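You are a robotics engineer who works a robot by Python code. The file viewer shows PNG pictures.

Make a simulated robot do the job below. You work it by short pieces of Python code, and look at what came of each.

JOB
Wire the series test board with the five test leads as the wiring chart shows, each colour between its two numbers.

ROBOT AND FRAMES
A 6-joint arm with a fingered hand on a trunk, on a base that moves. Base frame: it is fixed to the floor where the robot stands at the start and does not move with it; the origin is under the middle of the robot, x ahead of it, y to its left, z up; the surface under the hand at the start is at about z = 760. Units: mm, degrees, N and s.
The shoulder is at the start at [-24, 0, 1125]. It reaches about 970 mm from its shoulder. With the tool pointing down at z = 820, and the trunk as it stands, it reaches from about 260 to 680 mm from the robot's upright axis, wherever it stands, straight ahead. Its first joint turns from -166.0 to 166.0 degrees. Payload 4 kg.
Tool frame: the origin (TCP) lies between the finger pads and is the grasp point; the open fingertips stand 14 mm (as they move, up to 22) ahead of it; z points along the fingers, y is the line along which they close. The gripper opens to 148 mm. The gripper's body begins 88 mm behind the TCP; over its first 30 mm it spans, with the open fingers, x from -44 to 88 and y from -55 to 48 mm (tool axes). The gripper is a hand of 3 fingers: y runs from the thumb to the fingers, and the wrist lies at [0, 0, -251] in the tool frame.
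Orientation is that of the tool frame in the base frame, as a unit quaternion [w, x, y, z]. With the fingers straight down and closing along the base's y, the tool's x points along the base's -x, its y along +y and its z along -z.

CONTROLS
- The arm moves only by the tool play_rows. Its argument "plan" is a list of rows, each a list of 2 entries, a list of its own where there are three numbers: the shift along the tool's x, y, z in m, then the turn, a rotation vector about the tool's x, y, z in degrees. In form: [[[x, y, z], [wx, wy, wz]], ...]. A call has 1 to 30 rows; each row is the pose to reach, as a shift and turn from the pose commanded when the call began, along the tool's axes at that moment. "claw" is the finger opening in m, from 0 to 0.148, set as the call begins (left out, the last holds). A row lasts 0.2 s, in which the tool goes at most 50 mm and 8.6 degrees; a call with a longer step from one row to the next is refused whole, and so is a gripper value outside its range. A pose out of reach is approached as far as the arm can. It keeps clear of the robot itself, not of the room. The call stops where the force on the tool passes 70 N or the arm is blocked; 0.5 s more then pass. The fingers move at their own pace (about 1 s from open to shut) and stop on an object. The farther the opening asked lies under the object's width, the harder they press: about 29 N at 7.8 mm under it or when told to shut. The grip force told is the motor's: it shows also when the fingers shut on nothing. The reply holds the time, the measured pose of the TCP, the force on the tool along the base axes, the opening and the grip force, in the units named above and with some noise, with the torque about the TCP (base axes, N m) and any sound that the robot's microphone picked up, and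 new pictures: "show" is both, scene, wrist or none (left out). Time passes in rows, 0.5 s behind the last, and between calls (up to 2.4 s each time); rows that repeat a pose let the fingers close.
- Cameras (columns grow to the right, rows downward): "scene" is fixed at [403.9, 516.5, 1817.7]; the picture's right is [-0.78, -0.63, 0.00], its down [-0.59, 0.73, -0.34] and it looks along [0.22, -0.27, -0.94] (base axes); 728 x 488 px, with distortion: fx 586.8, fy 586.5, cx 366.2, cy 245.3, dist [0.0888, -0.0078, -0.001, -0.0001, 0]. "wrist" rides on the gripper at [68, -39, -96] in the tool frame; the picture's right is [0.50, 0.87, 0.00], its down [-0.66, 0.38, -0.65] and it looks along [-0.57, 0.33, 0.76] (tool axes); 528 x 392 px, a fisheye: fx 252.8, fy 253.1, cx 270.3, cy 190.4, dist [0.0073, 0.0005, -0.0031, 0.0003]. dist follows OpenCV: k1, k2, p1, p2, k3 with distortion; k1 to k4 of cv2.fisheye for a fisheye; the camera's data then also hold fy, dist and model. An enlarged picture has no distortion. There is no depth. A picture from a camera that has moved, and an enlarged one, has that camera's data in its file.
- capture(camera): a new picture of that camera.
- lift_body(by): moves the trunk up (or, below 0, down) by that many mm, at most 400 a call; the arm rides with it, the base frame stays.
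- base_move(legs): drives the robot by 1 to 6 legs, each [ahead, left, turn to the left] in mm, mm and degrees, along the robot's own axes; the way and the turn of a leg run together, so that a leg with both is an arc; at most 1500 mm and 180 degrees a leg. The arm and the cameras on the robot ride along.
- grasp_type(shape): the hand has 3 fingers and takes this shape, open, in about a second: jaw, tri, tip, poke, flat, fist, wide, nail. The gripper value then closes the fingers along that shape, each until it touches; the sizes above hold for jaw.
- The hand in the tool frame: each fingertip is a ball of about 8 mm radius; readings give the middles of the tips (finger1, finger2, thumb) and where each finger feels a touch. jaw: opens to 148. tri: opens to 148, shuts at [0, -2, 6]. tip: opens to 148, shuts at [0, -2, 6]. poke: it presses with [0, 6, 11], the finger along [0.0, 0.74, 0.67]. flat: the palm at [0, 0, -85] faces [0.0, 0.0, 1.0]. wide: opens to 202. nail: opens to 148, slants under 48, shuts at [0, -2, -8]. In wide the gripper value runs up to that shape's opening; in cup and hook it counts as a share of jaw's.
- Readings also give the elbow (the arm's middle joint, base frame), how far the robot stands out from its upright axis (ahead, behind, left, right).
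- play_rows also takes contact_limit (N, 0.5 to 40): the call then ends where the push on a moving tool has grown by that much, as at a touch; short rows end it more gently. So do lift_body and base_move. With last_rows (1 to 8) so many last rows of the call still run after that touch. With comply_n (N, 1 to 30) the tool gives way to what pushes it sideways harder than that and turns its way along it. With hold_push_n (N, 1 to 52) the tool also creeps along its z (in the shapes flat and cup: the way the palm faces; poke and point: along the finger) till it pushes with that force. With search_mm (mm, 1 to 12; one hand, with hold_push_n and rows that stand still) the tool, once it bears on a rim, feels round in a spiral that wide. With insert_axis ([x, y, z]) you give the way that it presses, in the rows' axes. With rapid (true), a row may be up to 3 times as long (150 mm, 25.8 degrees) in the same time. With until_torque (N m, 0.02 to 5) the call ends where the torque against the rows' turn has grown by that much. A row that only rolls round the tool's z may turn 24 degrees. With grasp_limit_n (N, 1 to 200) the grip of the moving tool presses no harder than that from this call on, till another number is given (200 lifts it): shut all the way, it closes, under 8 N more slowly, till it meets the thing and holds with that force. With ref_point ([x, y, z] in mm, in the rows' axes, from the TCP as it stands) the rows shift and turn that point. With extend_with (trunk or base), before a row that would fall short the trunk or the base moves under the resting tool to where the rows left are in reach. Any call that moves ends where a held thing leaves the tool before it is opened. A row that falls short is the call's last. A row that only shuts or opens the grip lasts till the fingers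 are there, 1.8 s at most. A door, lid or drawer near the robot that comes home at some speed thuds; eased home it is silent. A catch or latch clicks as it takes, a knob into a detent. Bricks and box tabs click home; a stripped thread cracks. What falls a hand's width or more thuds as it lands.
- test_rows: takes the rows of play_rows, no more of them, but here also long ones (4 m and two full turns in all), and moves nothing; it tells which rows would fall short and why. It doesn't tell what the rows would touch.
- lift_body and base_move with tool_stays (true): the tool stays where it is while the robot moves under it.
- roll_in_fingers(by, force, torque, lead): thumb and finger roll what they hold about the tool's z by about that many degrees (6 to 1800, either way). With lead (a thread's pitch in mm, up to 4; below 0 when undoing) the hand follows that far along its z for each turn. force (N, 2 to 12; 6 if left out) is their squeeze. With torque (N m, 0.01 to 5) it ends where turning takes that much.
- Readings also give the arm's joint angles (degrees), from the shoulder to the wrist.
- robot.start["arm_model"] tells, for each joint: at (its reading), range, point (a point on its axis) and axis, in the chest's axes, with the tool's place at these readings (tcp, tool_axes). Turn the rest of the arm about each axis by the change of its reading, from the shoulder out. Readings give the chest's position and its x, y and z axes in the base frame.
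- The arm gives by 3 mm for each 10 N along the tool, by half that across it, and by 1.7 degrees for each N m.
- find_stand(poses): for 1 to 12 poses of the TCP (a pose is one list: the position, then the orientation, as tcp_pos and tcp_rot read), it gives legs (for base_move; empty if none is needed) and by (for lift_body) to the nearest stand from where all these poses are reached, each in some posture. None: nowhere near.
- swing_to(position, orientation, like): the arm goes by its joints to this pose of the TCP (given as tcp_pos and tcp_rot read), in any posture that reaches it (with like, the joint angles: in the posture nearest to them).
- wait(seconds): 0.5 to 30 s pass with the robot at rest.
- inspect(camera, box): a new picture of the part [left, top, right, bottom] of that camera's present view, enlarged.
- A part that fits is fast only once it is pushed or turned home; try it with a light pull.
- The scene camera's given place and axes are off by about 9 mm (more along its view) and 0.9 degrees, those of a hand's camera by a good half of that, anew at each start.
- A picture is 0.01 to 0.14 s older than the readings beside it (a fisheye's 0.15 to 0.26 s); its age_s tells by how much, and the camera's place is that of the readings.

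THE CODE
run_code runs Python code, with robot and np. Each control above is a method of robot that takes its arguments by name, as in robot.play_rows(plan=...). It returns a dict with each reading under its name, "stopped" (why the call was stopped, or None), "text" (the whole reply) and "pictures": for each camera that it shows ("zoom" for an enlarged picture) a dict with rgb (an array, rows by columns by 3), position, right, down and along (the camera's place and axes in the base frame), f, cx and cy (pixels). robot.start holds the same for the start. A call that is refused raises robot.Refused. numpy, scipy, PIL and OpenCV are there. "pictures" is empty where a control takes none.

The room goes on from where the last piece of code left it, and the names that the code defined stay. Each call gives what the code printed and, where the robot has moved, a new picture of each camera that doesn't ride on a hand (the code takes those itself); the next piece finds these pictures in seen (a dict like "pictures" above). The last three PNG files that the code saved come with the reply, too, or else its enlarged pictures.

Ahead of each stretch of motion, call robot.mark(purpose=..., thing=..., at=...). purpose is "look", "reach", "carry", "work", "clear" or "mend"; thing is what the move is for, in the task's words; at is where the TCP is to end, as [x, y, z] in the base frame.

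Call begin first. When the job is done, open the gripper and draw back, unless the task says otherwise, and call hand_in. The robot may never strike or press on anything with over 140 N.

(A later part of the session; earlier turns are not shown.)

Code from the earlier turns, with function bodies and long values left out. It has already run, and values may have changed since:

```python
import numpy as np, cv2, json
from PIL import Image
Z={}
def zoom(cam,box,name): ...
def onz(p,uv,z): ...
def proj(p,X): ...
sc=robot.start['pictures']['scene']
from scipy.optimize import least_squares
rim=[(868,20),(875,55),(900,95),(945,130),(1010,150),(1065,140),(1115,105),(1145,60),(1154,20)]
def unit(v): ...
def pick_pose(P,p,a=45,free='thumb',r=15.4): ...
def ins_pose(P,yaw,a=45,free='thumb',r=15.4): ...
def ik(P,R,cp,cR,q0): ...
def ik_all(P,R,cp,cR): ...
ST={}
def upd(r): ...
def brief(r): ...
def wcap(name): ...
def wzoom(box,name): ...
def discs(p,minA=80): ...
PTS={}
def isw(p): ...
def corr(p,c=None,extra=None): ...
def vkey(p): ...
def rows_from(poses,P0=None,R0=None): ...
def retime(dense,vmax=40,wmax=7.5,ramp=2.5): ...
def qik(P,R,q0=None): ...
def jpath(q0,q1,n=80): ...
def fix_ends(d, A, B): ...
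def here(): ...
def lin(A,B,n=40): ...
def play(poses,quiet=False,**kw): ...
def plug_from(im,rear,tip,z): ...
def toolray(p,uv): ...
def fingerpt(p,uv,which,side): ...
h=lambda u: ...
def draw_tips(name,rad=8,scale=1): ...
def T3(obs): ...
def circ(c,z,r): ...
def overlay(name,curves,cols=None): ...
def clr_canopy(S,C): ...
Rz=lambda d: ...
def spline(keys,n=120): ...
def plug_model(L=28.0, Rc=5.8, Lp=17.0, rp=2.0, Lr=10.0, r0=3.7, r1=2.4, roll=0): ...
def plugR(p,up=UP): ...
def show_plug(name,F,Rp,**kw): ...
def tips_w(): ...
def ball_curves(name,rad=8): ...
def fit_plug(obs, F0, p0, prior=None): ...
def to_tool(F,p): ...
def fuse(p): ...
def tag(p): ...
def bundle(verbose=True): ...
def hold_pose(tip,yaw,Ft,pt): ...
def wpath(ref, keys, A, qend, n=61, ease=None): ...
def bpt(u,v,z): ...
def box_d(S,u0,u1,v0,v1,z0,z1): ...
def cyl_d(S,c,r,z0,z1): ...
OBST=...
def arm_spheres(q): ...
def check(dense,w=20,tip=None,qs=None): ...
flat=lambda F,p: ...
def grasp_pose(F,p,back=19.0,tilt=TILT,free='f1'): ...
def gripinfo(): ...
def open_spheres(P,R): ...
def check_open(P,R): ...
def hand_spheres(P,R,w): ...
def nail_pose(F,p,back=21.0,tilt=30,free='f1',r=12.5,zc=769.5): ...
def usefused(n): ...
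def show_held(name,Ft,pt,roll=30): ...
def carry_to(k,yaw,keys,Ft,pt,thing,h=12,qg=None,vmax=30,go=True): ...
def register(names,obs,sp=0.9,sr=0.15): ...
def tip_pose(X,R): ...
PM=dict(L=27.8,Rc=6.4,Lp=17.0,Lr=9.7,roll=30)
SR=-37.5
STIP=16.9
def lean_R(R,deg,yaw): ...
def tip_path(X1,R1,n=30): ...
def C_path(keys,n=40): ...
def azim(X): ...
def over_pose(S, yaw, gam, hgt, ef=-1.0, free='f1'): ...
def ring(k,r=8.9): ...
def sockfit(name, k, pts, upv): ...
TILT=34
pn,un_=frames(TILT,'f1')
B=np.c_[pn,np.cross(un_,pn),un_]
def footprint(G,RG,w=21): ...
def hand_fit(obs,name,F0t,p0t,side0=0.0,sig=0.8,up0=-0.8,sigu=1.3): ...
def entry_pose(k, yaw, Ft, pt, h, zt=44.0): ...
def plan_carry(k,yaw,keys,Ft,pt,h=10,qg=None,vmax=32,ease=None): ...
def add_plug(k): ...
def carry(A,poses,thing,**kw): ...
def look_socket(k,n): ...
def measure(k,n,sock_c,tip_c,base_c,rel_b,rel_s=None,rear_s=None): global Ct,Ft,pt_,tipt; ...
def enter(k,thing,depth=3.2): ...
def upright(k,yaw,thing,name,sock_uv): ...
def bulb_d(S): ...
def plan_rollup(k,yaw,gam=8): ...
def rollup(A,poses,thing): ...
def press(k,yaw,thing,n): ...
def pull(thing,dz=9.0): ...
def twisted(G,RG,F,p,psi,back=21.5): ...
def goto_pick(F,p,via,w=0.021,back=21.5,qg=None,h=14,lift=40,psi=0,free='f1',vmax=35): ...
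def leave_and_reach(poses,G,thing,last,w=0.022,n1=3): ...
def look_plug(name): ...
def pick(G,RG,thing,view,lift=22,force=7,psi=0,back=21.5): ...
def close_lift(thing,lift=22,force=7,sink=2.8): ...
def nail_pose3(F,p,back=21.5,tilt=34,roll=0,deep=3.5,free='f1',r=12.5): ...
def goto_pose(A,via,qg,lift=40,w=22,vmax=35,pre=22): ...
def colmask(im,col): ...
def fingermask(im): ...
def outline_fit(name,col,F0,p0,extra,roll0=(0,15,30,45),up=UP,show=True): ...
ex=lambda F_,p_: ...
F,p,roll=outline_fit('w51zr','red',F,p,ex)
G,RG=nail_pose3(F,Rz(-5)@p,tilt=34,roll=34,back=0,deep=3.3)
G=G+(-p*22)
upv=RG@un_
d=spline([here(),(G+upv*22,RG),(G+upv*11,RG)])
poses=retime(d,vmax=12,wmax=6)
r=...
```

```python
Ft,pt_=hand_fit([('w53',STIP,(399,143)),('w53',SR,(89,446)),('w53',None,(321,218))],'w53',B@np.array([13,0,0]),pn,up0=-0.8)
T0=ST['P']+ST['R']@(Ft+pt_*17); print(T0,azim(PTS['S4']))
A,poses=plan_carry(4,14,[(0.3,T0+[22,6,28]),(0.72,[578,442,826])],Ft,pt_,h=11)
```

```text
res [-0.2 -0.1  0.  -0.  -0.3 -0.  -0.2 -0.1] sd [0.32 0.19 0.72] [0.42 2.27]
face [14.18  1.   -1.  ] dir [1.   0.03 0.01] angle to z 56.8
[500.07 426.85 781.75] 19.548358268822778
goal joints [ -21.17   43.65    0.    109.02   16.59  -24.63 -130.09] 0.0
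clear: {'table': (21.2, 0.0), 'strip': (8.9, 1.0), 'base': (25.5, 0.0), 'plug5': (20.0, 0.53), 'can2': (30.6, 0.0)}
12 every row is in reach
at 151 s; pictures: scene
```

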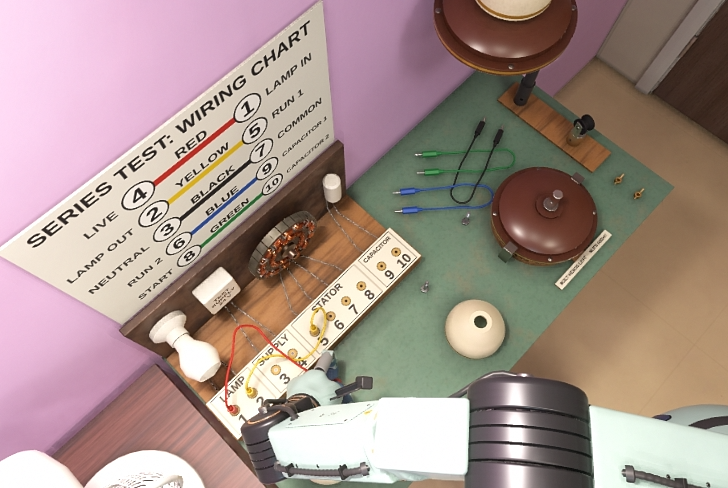

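```python
carry(A,poses,'red test lead'); look_socket(4,54)
```

```text
time: 153.9 | tcp_pos: [613.4, 446.4, 842.0] | tcp_rot: [0.371, -0.333, 0.865, -0.049] | ft_force: [-0.1, 0.2, -0.3] | wrist_torque: [0.02, 0.02, -0.02] | width: 10.3 | grip_force: 6.6 | fingertips: [[7.3, 6.0, -9.8], [-11.1, 6.6, -8.8], [0.2, -13.2, -8.1]] | touch: [[4.4, 0.1, -3.1], [-10.3, 0.6, -2.6], [-5.0, -8.8, -2.9]] | joint angles: [-21.3, 43.7, 0.0, 108.6, 17.7, -24.4, -131.3] | joints allow a turn about the tool's z of: [300.0, -40.0]
tips [[2.2, -1.5, 13.3], [-10.2, -11.3, 3.8], [-9.9, 11.5, 3.1]] touch [[1.5, 2.1, 4.7], [-8.6, -5.7, -2.7], [-8.9, 5.1, -2.5]]
off [ 1.79 -0.39  0.42]
w54b socket predicted at [453.  83.]
w54c socket predicted at [363. 238.]
at 154 s; pictures: scene, w54b.png, w54c.png, s54.png
```

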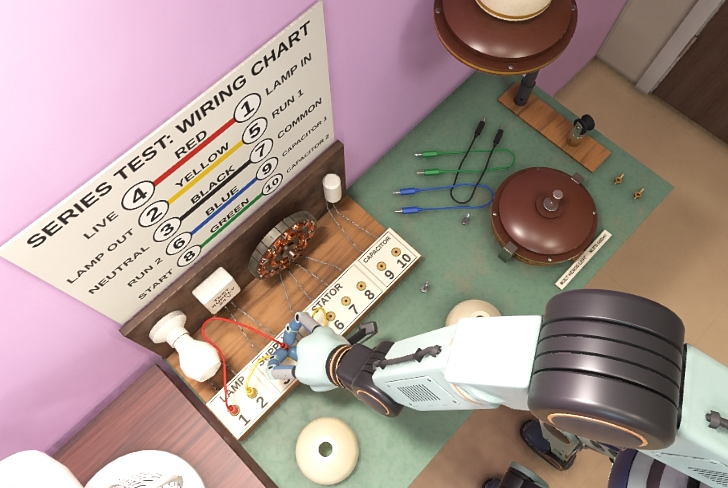

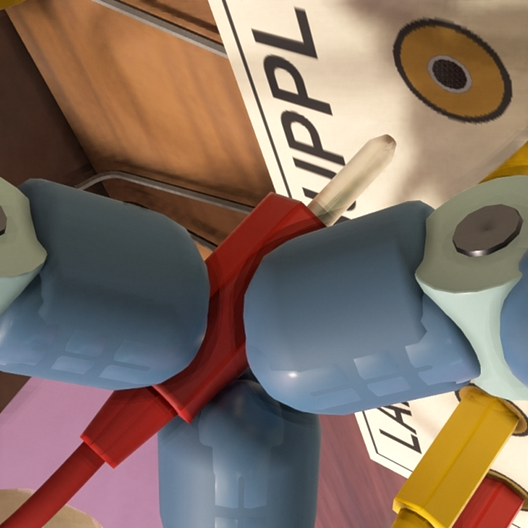

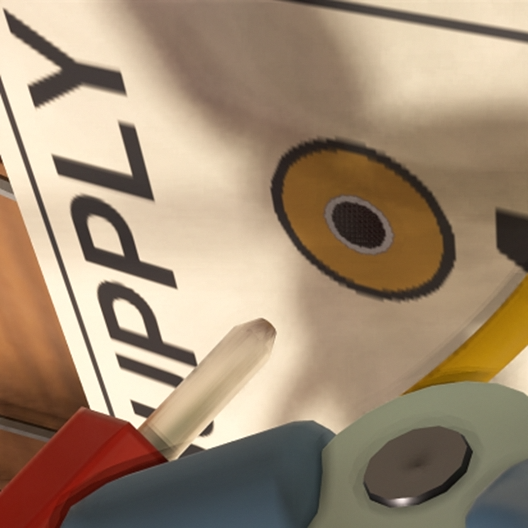

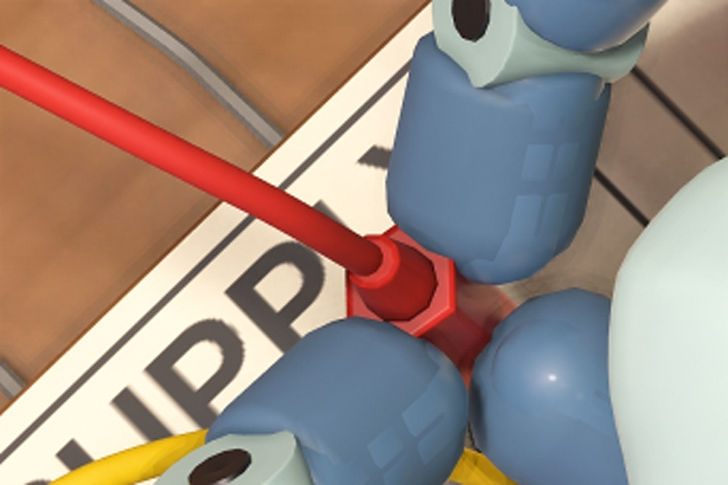

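```python
measure(4,54,(358,225),(267,323),(155,441),(97,451),(374,261),(400,282))
enter(4,'red test lead')
wzoom([225,110,345,240],'w55b'); wzoom([280,110,340,170],'w55c');
```

```text
reg [-0.56  0.88  0.45  0.02  0.01 -0.  ] [0.07 0.16]
res [-0.5 -0.5 -0.6  1.2  0.4 -0.2 -1.1 -0.2 -0.3  0.1  0.  -0.1] sd [0.3  0.35 0.32] [0.64 0.51]
face [14.57  1.06 -1.74] dir [ 1.    0.04 -0.06] angle to z 52.5
tip-S [ 2.04  0.72 11.58] dir [-0.14 -0.05 -0.99]
time: 156.4 | tcp_pos: [610.9, 446.5, 827.2] | tcp_rot: [0.372, -0.333, 0.865, -0.048] | ft_force: [-0.5, 0.0, 0.3] | wrist_torque: [0.0, -0.01, -0.01] | width: 9.2 | grip_force: 6.6 | fingertips: [[5.5, 4.3, -12.1], [-10.1, 8.1, -8.3], [0.2, -13.2, -8.1]] | touch: [[0.8, 2.0, -4.7], [-9.7, 1.4, -1.9], [-4.5, -7.7, -2.5]] | joint angles: [-21.3, 45.6, 0.0, 108.2, 16.7, -25.8, -130.1] | joints allow a turn about the tool's z of: [300.0, -40.0] | stopped in row 8: the force on the tool changed by as much as was asked; the commanded pose now lies on the row's line, as far along as the tool got
tips [[-1.0, -1.0, 13.9], [-8.5, -12.1, 4.3], [-9.9, 11.5, 3.1]] touch [[-1.2, -1.3, 4.8], [-7.4, -6.1, -2.7], [-7.8, 4.4, -2.3]]
tip-S [ 1.25 -0.17 -4.15]
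at 156 s; pictures: scene, w55b.png, w55c.png
```

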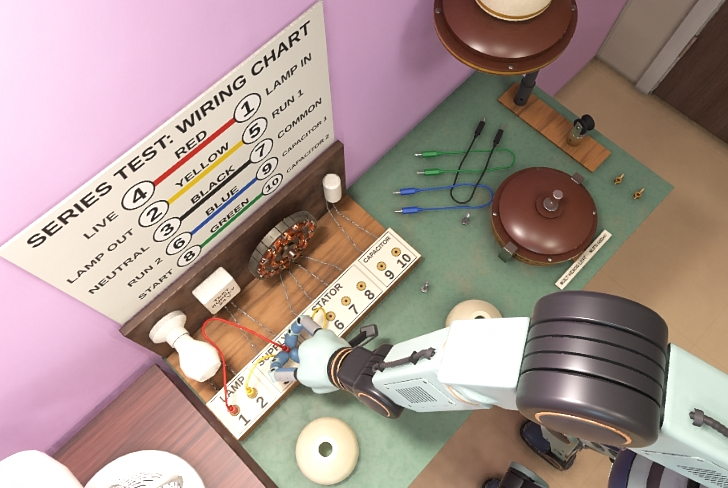

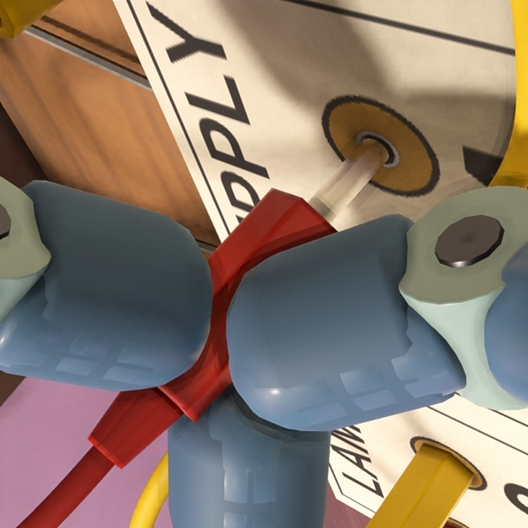

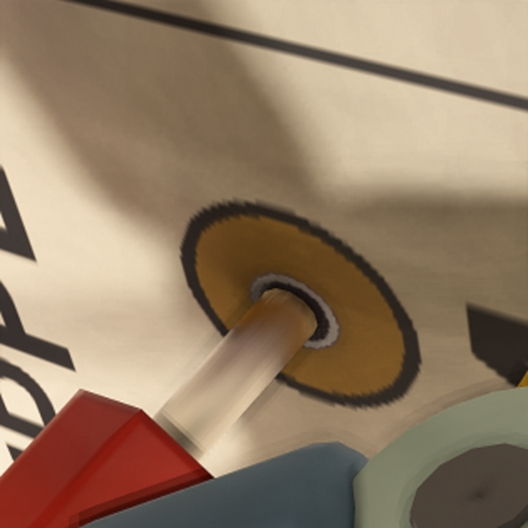

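```python
upright(4,14,'red test lead','w55c',(295,311))
wzoom([225,110,345,240],'w56b');
```

```text
reg [-0.2   0.58  0.53  0.01  0.   -0.  ] [0.   0.09]
C-S [ 6.08  3.11 35.16]
clear: {'strip': (4.1, 1.0), 'base': (26.1, 1.0), 'plug5': (10.4, 1.0)}
time: 158.6 | tcp_pos: [605.1, 442.8, 825.1] | tcp_rot: [0.334, -0.337, 0.879, -0.045] | ft_force: [0.2, 0.7, -0.6] | wrist_torque: [0.01, -0.02, -0.03] | width: 9.0 | grip_force: 7.0 | fingertips: [[5.1, 3.1, -12.4], [-9.7, 9.0, -8.6], [0.3, -12.0, -8.8]] | touch: [[-2.1, 2.5, -5.2], [-9.4, 2.4, -3.6], [-4.1, -7.8, -4.0]] | joint angles: [-21.1, 44.6, 0.0, 107.3, 21.1, -19.5, -134.6] | joints allow a turn about the tool's z of: [300.0, -40.0] | stopped in row 7: the force on the tool changed by as much as was asked; the commanded pose now lies on the row's line, as far along as the tool got
tips [[-2.0, -0.1, 13.6], [-8.0, -12.6, 4.9], [-9.7, 10.5, 4.1]] touch [[-3.4, -3.2, 4.0], [-7.8, -6.8, -0.9], [-8.4, 4.7, -0.9]]
C-S [ 1.4  -1.81 32.15]
at 159 s; pictures: scene, w56b.png
```

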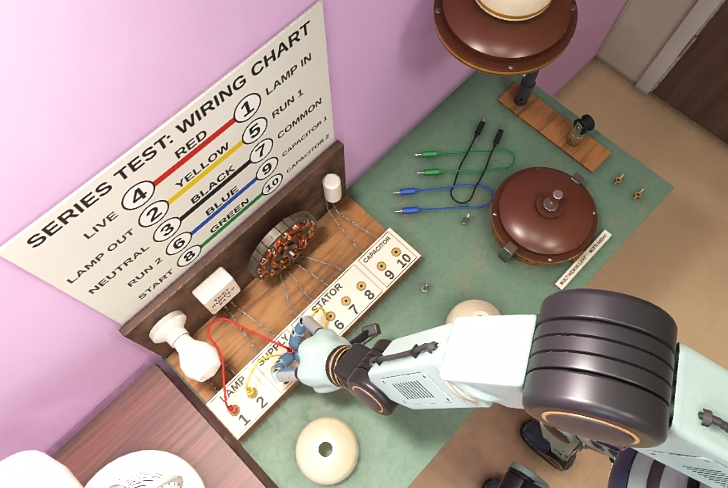

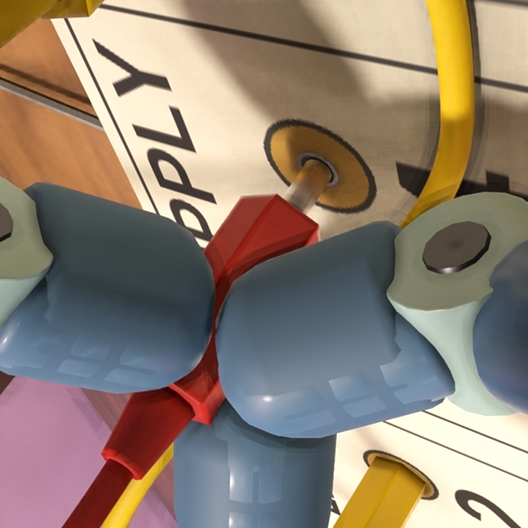

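```python
register(['w56b'],[('w56b','S4',(317,172))]); usefused('w56br')
A,poses=plan_rollup(4,8,9)
rollup(A,poses,'red test lead'); wzoom([225,110,345,240],'w57');
```

```text
reg [-0.74  0.7   0.09  0.01  0.01  0.  ] [0.19 0.17]
[ -20.22   49.78    0.     80.12   -7.91   34.39 -101.95] 0.0
clear: {'strip': (0.9, 0.0), 'base': (22.9, 0.0), 'plug5': (10.0, 0.13), 'plug2': (30.6, 1.0)}
clear: {'strip': (8.2, 0.0), 'base': (30.2, 0.0), 'plug5': (15.3, 0.0), 'plug2': (26.5, 0.0)}
rolled [0.24 0.84 0.64] None [0.0, 0.5, 0.5]
at 161 s; pictures: scene, w57.png
```

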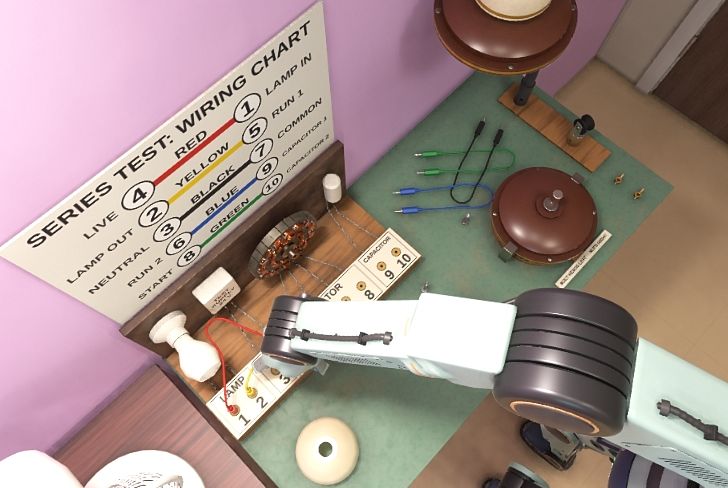

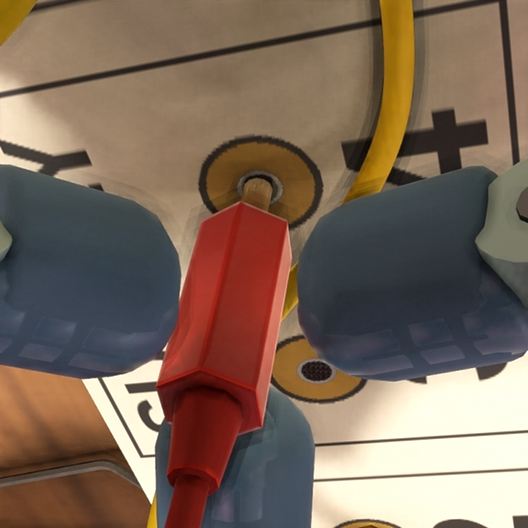

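```python
r=press(4,8,'red test lead',58)
if 'snap' in r['text']: pull('red test lead',11.5)
wcap('w58f'); zoom('scene',[385,110,535,240],'s58');
```

```text
grip 23.0 [-2.8, -0.9, -0.4] [[10.0, 6.7, -7.7], [-8.5, 4.4, -8.2], [0.3, -9.6, -8.3]]
time: 164.4 | tcp_pos: [606.6, 443.0, 816.8] | tcp_rot: [0.077, -0.329, 0.941, -0.012] | ft_force: [0.0, 0.5, 2.9] | wrist_torque: [0.0, 0.15, 0.01] | width: 5.3 | grip_force: 26.6 | fingertips: [[10.0, 6.7, -7.7], [-9.7, 5.3, -8.1], [0.3, -9.6, -8.3]] | touch: [[4.5, 4.6, -2.3], [-5.2, 2.4, -5.8], [-0.8, -4.6, -7.3]] | joint angles: [-20.0, 50.7, 0.0, 79.5, -7.4, 34.0, -103.0] | joints allow a turn about the tool's z of: [270.0, -70.0] | stopped in row 10: the force on the tool changed by as much as was asked; the commanded pose now lies on the row's line, as far along as the tool got
went [ 0.4 -3.1 -6.5] above panel 16.89941892246486
at 164 s; pictures: scene, w58.png, w58f.png, s58.png
```

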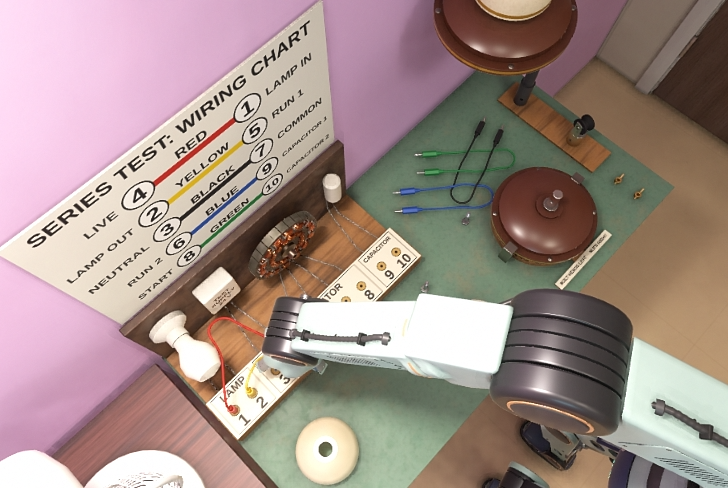

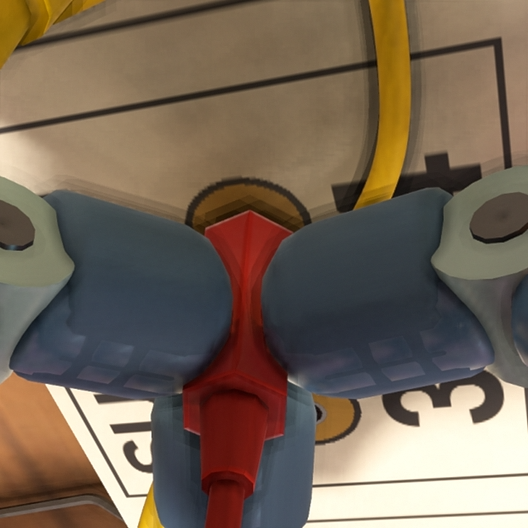

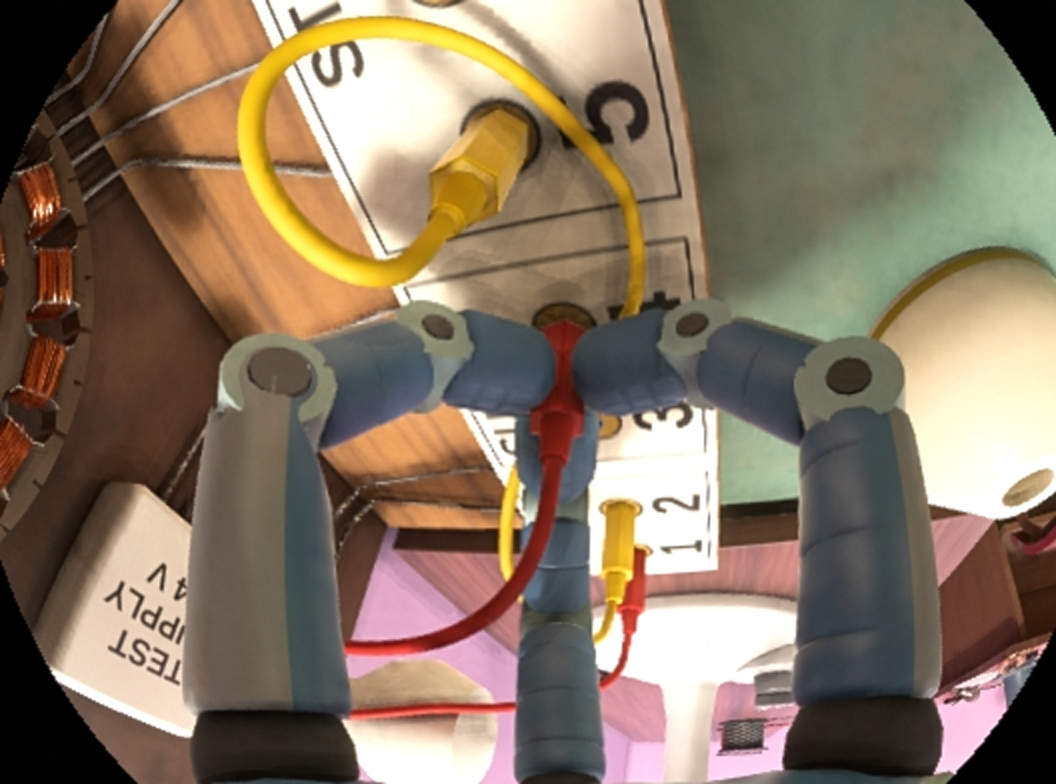

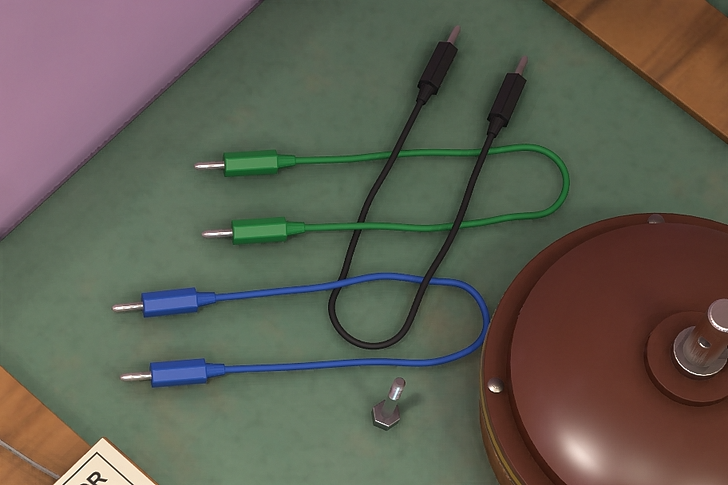

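```python
P0,R0=here()
robot.mark(purpose='work',thing='red test lead',at=(P0-[0,0,4]).round().tolist())
r=play([(P0-[0,0,dz],R0) for dz in np.arange(1.5,12.1,1.5)],contact_limit=25); print('went',ST['P']-P0,'above panel',ST['P'][2]-PTS['S4'][2])
wzoom([225,110,345,240],'w59');
```

```text
time: 166.2 | tcp_pos: [607.1, 444.6, 811.8] | tcp_rot: [0.078, -0.329, 0.941, -0.013] | ft_force: [-1.7, -0.3, 16.6] | wrist_torque: [-0.02, 0.18, 0.0] | width: 6.2 | grip_force: 26.8 | fingertips: [[9.5, 6.7, -9.6], [-9.7, 5.3, -8.1], [0.4, -9.6, -8.8]] | touch: [[5.0, 2.8, -2.0], [-4.7, 2.5, -6.1], [-0.3, -5.9, -5.4]] | joint angles: [-20.0, 51.4, 0.0, 79.3, -7.6, 33.4, -102.8] | joints allow a turn about the tool's z of: [270.0, -70.0] | heard: snap
went [ 0.5  1.6 -5. ] above panel 11.89941892246486
at 166 s; pictures: scene, w59.png
```

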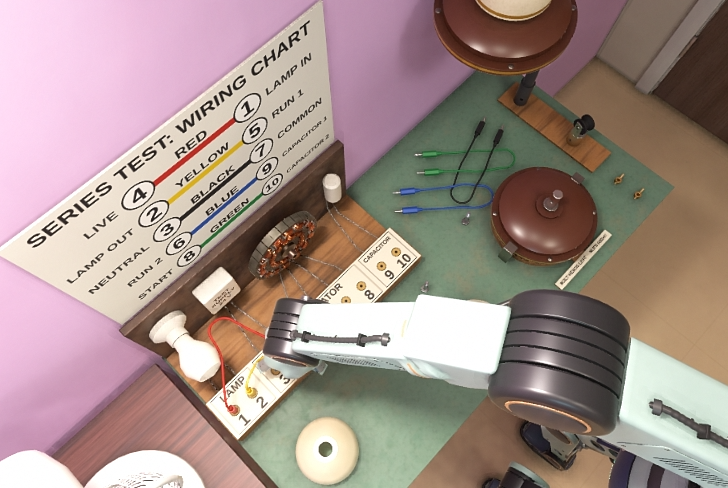

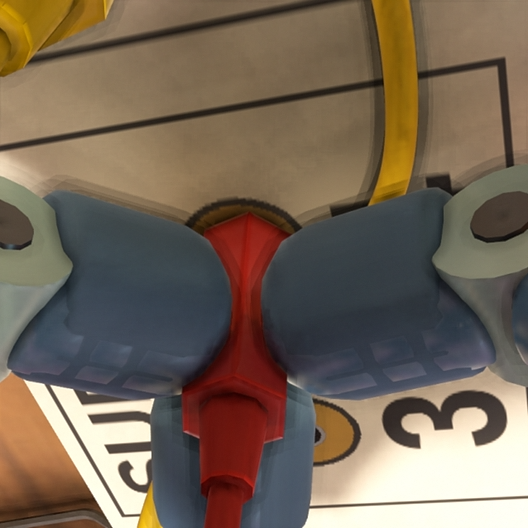

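```python
pull('red test lead',11.5); add_plug(4)
zoom('scene',[455,112,525,172],'s60')
PLG={}
for n,rel,tip in [('g1',(295,161),(195,165)),('g2',(305,229),(202,234)),('b1',(215,297),(113,308)),('b2',(224,370),(121,378)),('k1',(421,103),(458,26)),('k2',(491,136),(525,56))]:
    a_,b_=plug_from('s58',rel,tip,765.5); p_=unit(b_-a_); PLG[n]=(a_+p_*37.5,p_); print(n,PLG[n],np.linalg.norm(a_-b_).round(1))
def topv(name,x0,x1,y0,y1,s=3.0,curves=(),z=763):
    c=corr(Z[name]); xs=np.arange(x1,x0,-1/s); ys=np.arange(y1,y0,-1/s); Y,X=np.meshgrid(ys,xs)
    uv=proj(c,np.c_[X.ravel(),Y.ravel(),np.full(X.size,z)]).reshape(X.shape+(2,)).astype(np.float32)
    im=cv2.remap(Z[name]['rgb'],uv[...,0],uv[...,1],cv2.INTER_CUBIC)
    for x in range(int(np.ceil(x0/50)*50),int(x1),50): r_=int((x1-x)*s); cv2.line(im,(0,r_),(12,r_),(255,255,255),1); cv2.putText(im,str(x),(14,r_+4),0,0.45,(255,255,255),1)
    for y in range(int(np.ceil(y0/50)*50),int(y1),50): c_=int((y1-y)*s); cv2.line(im,(c_,0),(c_,12),(255,255,255),1); cv2.putText(im,str(y),(c_-12,26),0,0.45,(255,255,255),1)
    for cv,col in curves: cv2.polylines(im,[np.round(np.c_[(y1-cv[:,1])*s,(x1-cv[:,0])*s]*16).astype(np.int32)],False,col,1,cv2.LINE_AA,4)
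    return im
F,p=PLG['k2']; G,RG=nail_pose(F,p,tilt=TILT)
cs=[(c_,(0,255,255)) for c_ in footprint(G,RG)]+[(c_,(255,255,0)) for c_ in footprint(*twisted(G,RG,F,p,15))]
Image.fromarray(topv('s58',480,740,-220,170,3,cs)).save('top.png')
def fanfit(v): return [np.linalg.norm(onz(corr(sc),h(u),v[2])[:2]-v[:2])-105 for u in rim]
print(least_squares(fanfit,[600,-100,1100]).x)
```

```text
pull [-1.6, 0.5, -4.9] moved [-1.   0.8  0.7] 26.6 []
g1 (array([670.16, -18.83, 765.5 ]), array([0.75, 0.66, 0.  ])) 53.5
g2 (array([641.99,  11.18, 765.5 ]), array([0.75, 0.66, 0.  ])) 54.5
b1 (array([653.91,  74.33, 765.5 ]), array([0.71, 0.71, 0.  ])) 53.6
b2 (array([626.42, 103.97, 765.5 ]), array([0.73, 0.68, 0.  ])) 53.3
k1 (array([ 617.46, -151.09,  765.5 ]), array([ 0.22, -0.98,  0.  ])) 53.7
k2 (array([ 577.52, -157.43,  765.5 ]), array([ 0.24, -0.97,  0.  ])) 54.4
[ 632.88 -124.76 1081.54]
at 168 s; pictures: scene, s60.png, top.png
```

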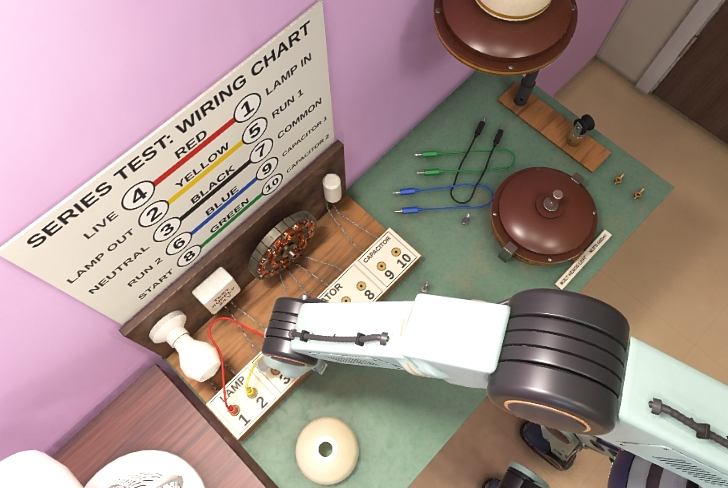

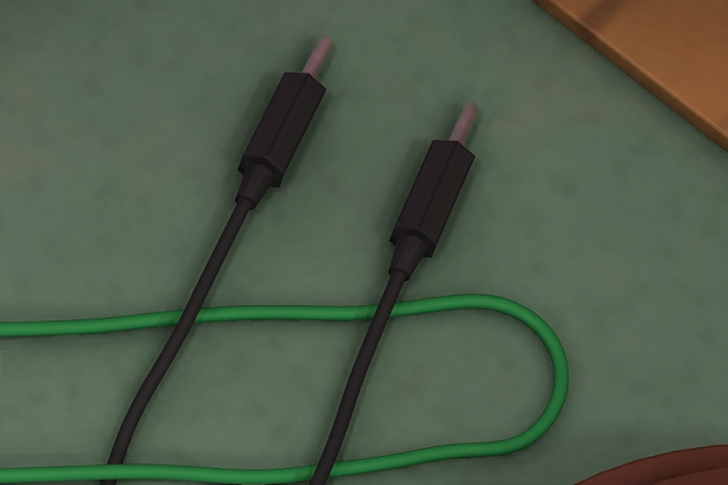

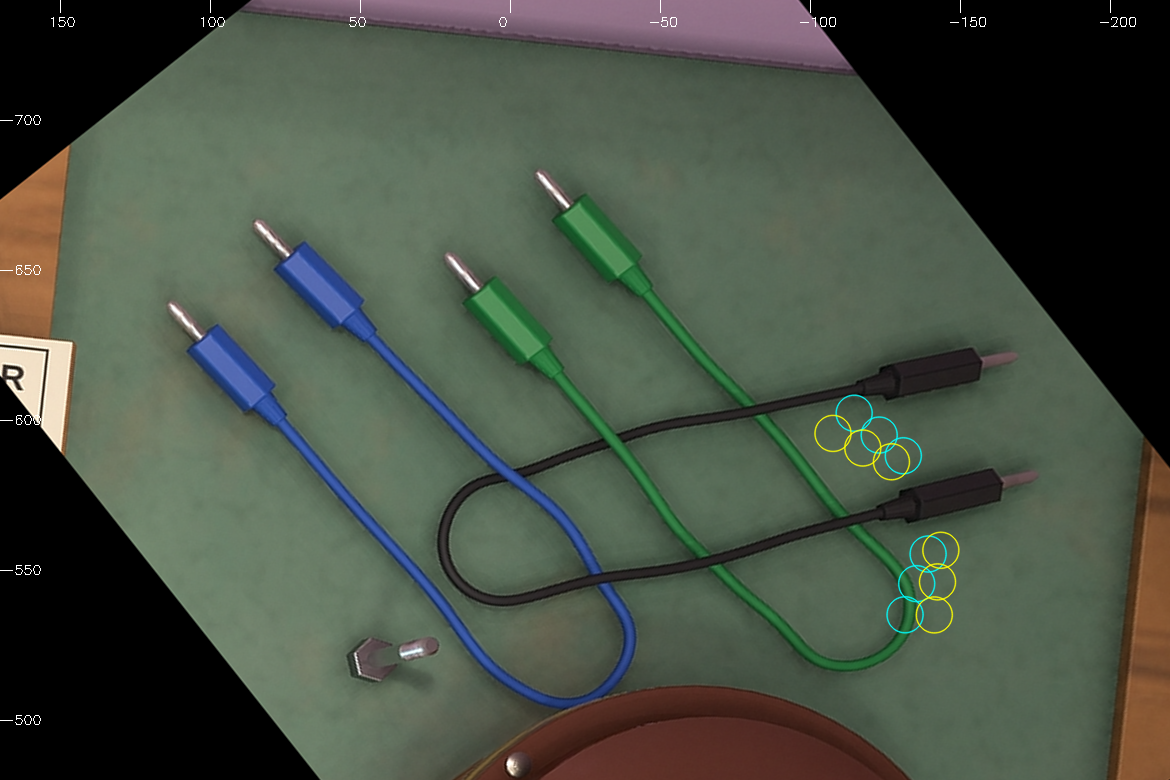

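```python
import inspect as _i
r=robot.capture(camera='scene'); im=r['pictures']['scene']; Image.fromarray(im['rgb']).resize((1456,976),Image.LANCZOS).save('full.png')
print(ST['P'],ST['q'])
c=proj(corr(sc),np.array([590,-40,765.]))[0]; print(c)
zoom('scene',[int(c[0]-105),int(c[1]-80),int(c[0]+105),int(c[1]+80)],'sw')
```

```text
[606.1 445.4 812.5] [ -20.    50.9    0.    79.5   -7.5   33.9 -102.9]
[461.53 168.99]
at 168 s; pictures: full.png, sw.png
```

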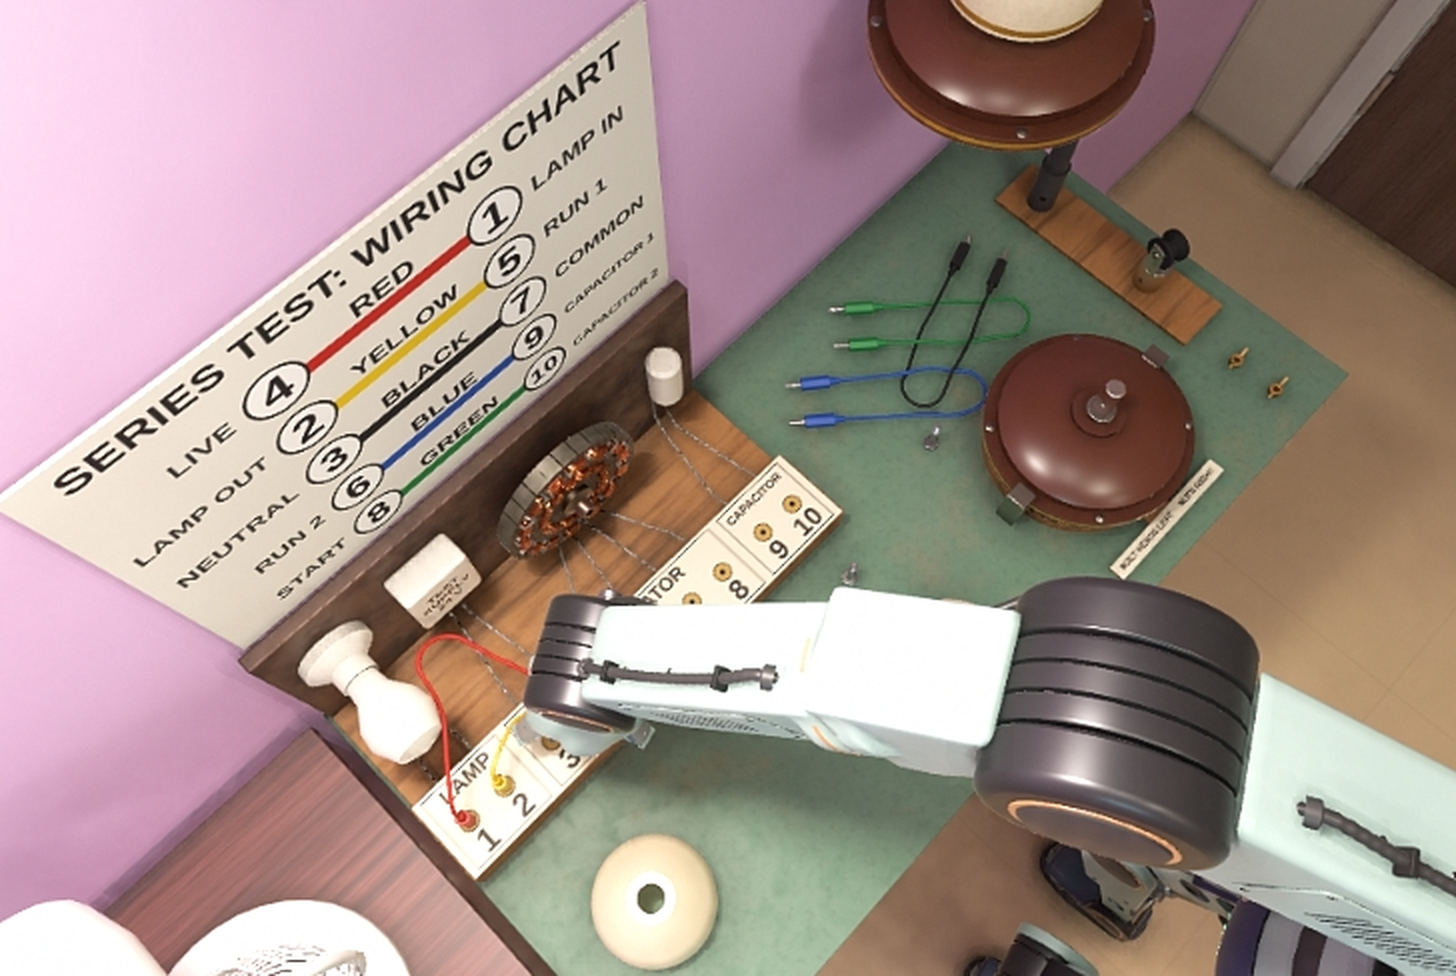

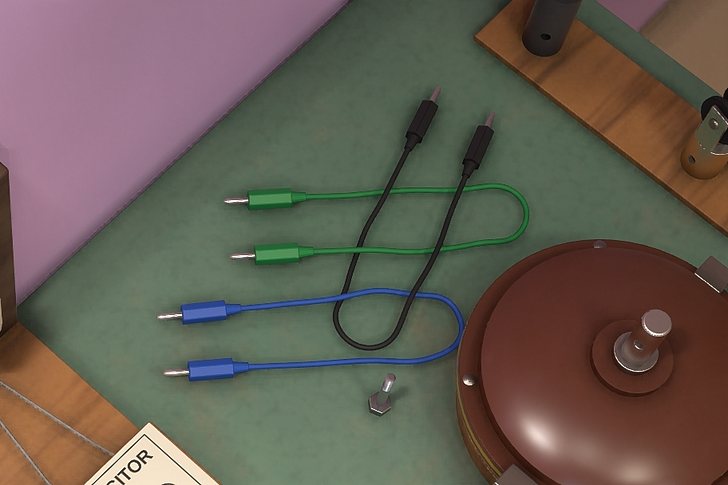

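```python
F,p=[np.array(x,float) for x in PLG['k2']]; print(F,p)
G,RG,poses=goto_pick(F,p,via=[(0.25,(596,425,886)),(0.5,(575,170,900)),(0.72,(570,-80,850))],qg=[19,60,0,82,-85,35,-160],lift=46,psi=15)
for P,R in poses: print(P.round(0),end=' ')
print(); print(ST['qs'][::8].round(0))
Gt,Rt=twisted(G,RG,F,p,15)
im=topv('sw',490,700,-200,120,3.5,[(c,(0,255,255)) for c in footprint(Gt,Rt)]+[(c,(255,0,255)) for c in footprint(G,RG)]+[(F+c@plugR(p).T,(255,255,0)) for c in plug_model(**PM)])
Image.fromarray(im).save('fit.png')
```

```text
[ 577.52 -157.43  765.5 ] [ 0.24 -0.97  0.  ]
goal joints [  26.29   55.91    0.     85.78  -79.51   15.89 -189.29] 0.0
clear: {'table': (11.4, 1.0), 'housing': (-11.3, 0.76), 'fan': (-12.6, 0.8), 'post': (25.6, 0.83), 'plug5': (29.7, 0.0), 'plug4': (13.3, 0.0)}
clear: {'table': (-2.6, 0.0), 'housing': (-5.6, 1.0), 'fan': (9.0, 0.0), 'stand': (29.5, 0.0), 'post': (25.0, 0.0)}
23 would fall short: row 20, 21, 22, 23 (row 20: joint 6 at its end (1 is at the shoulder); short by 24.0 mm and 5.0 degrees; another posture of the arm reaches the last pose; with extend_with the robot looks for a place from which the rows are in reach)
[606. 445. 820.] [606. 445. 841.] [602. 440. 870.] [597. 423. 879.] [593. 391. 883.] [589. 357. 886.] [586. 322. 888.] [584. 287. 890.] [581. 252. 891.] [579. 217. 892.] [578. 182. 892.] [576. 147. 892.] [575. 113. 889.] [575.  78. 884.] [574.  44. 878.] [573.   9. 871.] [573. -24. 862.] [572. -58. 852.] [572. -88. 841.] [ 574. -118.  826.] [ 577. -144.  805.] [ 577. -145.  787.] [ 577. -145.  780.] 
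[[ -20.   51.    0.   80.   -8.   34. -103.]
 [ -20.   47.    0.   82.   -8.   34. -103.]
 [ -20.   43.    0.   85.   -9.   33. -105.]
 [ -18.   39.    0.   91.  -16.   32. -113.]
 [ -11.   35.    0.   99.  -26.   29. -125.]
 [  -0.   33.    0.  103.  -39.   26. -141.]
 [  11.   37.    0.  102.  -54.   22. -158.]
 [  20.   44.    0.   96.  -66.   19. -174.]
 [  25.   51.    0.   90.  -75.   17. -184.]
 [  26.   54.    0.   87.  -78.   16. -188.]
 [  26.   56.    0.   86.  -80.   16. -189.]]
at 168 s; pictures: scene, fit.png
```

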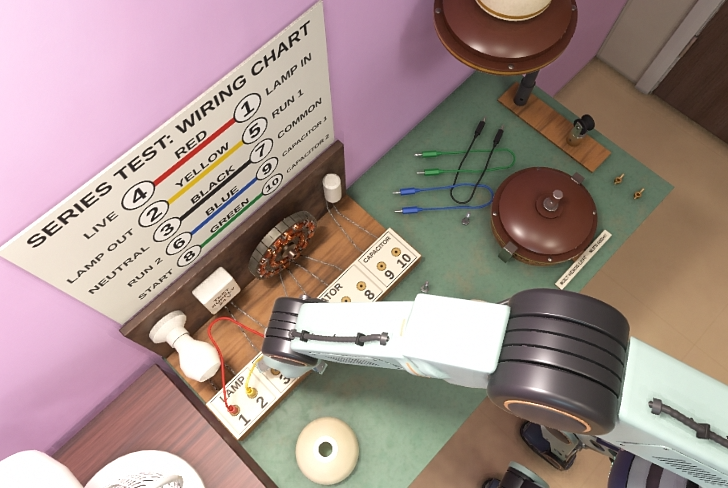

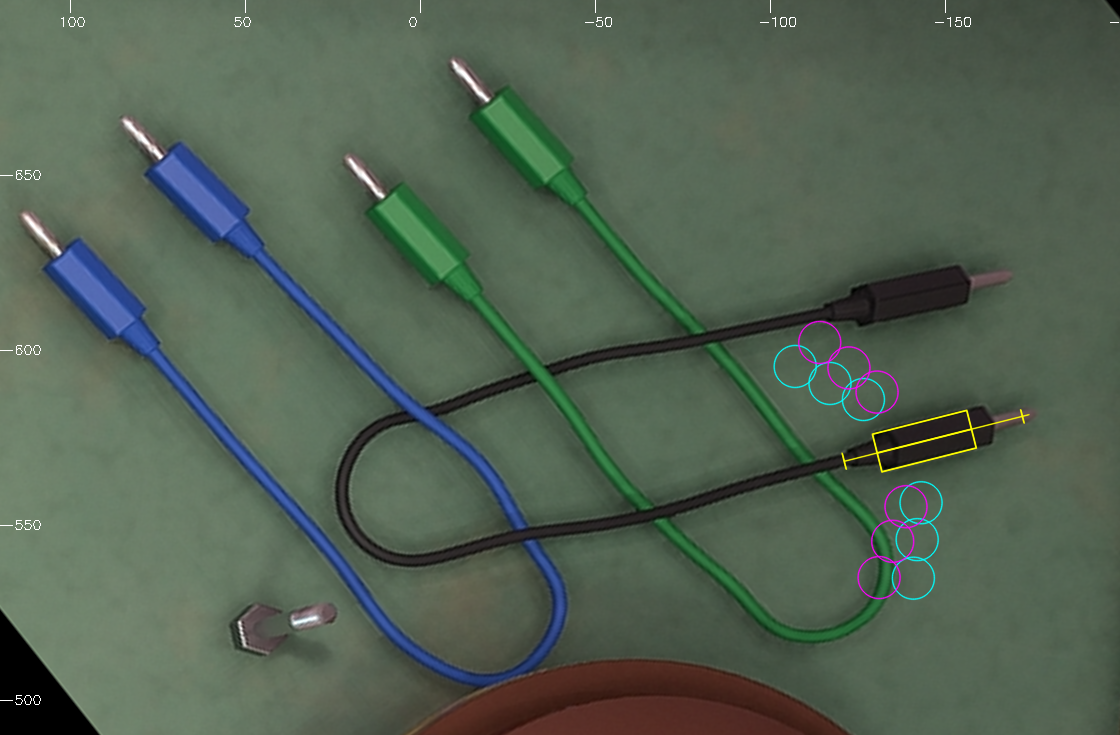

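```python
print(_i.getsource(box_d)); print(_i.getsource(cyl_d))
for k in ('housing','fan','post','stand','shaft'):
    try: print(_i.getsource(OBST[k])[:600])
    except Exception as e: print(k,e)
for psi in (0,6,10,15):
    Gt,Rt=twisted(G,RG,F,p,psi)
    for qg in ([19,60,0,82,-85,35,-160],[19,60,0,82,95,-20,0]):
        q,e=qik(Gt,Rt,qg); print(psi,q.round(0),round(e,2),end=' '); check([(Gt,Rt)]*2,21,qs=[q,q])
    S=hand_spheres(Gt,Rt,21); d=OBST['housing'](S); i=d.argmin(); print('   housing sphere',S[i].round(0))
    S=np.vstack([S,arm_spheres(q)]); d=OBST['fan'](S); i=d.argmin(); print('   fan sphere',S[i].round(0))
print([ (j['range']) for j in robot.start['arm_model']['joints']] if isinstance(robot.start['arm_model'],dict) and 'joints' in robot.start['arm_model'] else robot.start['arm_model'])
c=proj(corr(sc),np.array([413,-42,800.]))[0]
zoom('scene',[int(c[0]-80),int(c[1]-62),int(c[0]+80),int(c[1]+62)],'sh')
print([k for k in Z.keys()])
```

```text
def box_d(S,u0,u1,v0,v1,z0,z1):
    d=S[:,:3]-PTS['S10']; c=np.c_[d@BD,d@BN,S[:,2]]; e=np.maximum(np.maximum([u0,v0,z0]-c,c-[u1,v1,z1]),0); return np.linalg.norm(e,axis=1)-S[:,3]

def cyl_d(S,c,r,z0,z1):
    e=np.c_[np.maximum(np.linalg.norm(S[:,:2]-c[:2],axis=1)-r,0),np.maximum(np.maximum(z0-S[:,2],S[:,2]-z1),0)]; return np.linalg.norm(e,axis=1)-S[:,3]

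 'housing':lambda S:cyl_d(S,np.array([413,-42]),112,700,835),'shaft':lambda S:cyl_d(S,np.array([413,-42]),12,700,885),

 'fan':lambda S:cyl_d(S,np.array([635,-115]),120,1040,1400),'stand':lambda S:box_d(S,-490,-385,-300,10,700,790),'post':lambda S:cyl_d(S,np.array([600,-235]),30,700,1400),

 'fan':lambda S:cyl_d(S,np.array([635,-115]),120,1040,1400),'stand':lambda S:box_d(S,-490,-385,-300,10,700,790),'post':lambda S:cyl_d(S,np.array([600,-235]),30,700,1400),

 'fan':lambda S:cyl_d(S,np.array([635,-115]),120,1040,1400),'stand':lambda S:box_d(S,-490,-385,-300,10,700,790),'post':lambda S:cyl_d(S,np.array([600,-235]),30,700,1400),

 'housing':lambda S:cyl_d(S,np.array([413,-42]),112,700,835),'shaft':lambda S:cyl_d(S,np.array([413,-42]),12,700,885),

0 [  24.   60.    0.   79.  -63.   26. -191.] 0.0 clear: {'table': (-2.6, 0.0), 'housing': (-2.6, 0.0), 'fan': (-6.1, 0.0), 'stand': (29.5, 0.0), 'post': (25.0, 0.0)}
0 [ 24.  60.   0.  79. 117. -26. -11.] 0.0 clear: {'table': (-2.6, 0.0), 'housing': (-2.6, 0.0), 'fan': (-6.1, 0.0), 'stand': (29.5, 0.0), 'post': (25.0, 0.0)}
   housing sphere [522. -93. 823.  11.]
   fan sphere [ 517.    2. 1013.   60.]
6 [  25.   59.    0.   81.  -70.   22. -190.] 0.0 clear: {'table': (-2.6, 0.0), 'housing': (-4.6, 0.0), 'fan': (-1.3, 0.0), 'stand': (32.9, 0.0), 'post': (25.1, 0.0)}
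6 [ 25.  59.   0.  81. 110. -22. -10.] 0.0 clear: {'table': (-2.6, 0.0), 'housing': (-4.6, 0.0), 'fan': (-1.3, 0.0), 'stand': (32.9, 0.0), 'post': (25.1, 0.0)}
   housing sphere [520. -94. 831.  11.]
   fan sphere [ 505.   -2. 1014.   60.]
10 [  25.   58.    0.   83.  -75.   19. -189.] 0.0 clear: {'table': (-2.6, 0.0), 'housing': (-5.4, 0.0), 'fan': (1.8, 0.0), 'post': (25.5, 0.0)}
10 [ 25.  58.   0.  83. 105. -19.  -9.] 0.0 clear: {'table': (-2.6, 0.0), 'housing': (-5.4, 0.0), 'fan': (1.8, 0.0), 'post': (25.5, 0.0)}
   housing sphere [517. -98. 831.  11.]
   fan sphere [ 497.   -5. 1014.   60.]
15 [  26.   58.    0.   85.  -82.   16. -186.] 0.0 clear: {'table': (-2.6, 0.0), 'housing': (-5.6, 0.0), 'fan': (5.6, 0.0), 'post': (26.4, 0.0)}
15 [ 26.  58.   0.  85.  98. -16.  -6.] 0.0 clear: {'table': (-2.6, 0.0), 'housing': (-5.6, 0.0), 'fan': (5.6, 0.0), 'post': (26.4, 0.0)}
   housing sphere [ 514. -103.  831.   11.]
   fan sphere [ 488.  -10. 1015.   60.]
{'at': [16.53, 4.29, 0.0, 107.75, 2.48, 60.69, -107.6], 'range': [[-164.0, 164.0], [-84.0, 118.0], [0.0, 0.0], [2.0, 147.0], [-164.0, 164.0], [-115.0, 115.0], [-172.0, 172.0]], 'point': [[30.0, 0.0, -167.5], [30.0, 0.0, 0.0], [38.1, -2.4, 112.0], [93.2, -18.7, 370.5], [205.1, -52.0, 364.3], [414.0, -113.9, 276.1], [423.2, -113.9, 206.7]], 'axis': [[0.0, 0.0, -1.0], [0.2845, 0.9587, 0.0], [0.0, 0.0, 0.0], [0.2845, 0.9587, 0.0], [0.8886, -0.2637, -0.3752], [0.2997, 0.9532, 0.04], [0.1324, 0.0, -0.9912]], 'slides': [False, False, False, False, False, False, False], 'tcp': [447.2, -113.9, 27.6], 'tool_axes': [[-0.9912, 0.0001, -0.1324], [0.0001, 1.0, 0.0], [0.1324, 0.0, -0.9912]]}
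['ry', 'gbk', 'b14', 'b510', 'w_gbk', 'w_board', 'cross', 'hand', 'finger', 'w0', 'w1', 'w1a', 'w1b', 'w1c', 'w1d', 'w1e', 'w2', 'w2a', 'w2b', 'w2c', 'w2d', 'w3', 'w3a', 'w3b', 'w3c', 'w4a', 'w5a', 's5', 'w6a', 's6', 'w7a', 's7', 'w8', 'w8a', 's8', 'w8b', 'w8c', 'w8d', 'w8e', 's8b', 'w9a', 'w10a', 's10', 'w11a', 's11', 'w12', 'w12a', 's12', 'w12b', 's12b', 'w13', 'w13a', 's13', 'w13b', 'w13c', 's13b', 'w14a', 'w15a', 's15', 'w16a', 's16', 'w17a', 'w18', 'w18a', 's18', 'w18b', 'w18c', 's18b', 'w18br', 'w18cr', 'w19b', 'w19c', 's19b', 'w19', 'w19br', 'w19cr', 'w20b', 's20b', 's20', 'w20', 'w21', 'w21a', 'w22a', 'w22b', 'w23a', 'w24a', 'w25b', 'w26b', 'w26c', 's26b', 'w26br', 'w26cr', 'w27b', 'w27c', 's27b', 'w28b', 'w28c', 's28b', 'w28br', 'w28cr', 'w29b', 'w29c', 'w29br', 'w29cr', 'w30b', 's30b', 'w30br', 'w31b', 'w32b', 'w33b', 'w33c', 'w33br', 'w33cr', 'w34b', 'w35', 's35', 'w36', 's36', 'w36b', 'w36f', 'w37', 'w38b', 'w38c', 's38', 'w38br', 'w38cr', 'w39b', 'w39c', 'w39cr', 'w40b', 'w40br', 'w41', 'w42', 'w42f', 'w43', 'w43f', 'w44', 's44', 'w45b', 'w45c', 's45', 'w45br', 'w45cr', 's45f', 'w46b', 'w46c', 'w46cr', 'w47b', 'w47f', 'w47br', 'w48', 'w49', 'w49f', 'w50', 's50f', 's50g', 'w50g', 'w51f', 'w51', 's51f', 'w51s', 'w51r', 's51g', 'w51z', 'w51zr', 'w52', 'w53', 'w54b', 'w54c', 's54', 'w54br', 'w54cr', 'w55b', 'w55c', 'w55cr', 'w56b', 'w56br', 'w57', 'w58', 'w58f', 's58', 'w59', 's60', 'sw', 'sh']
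at 168 s; pictures: sh.png
```

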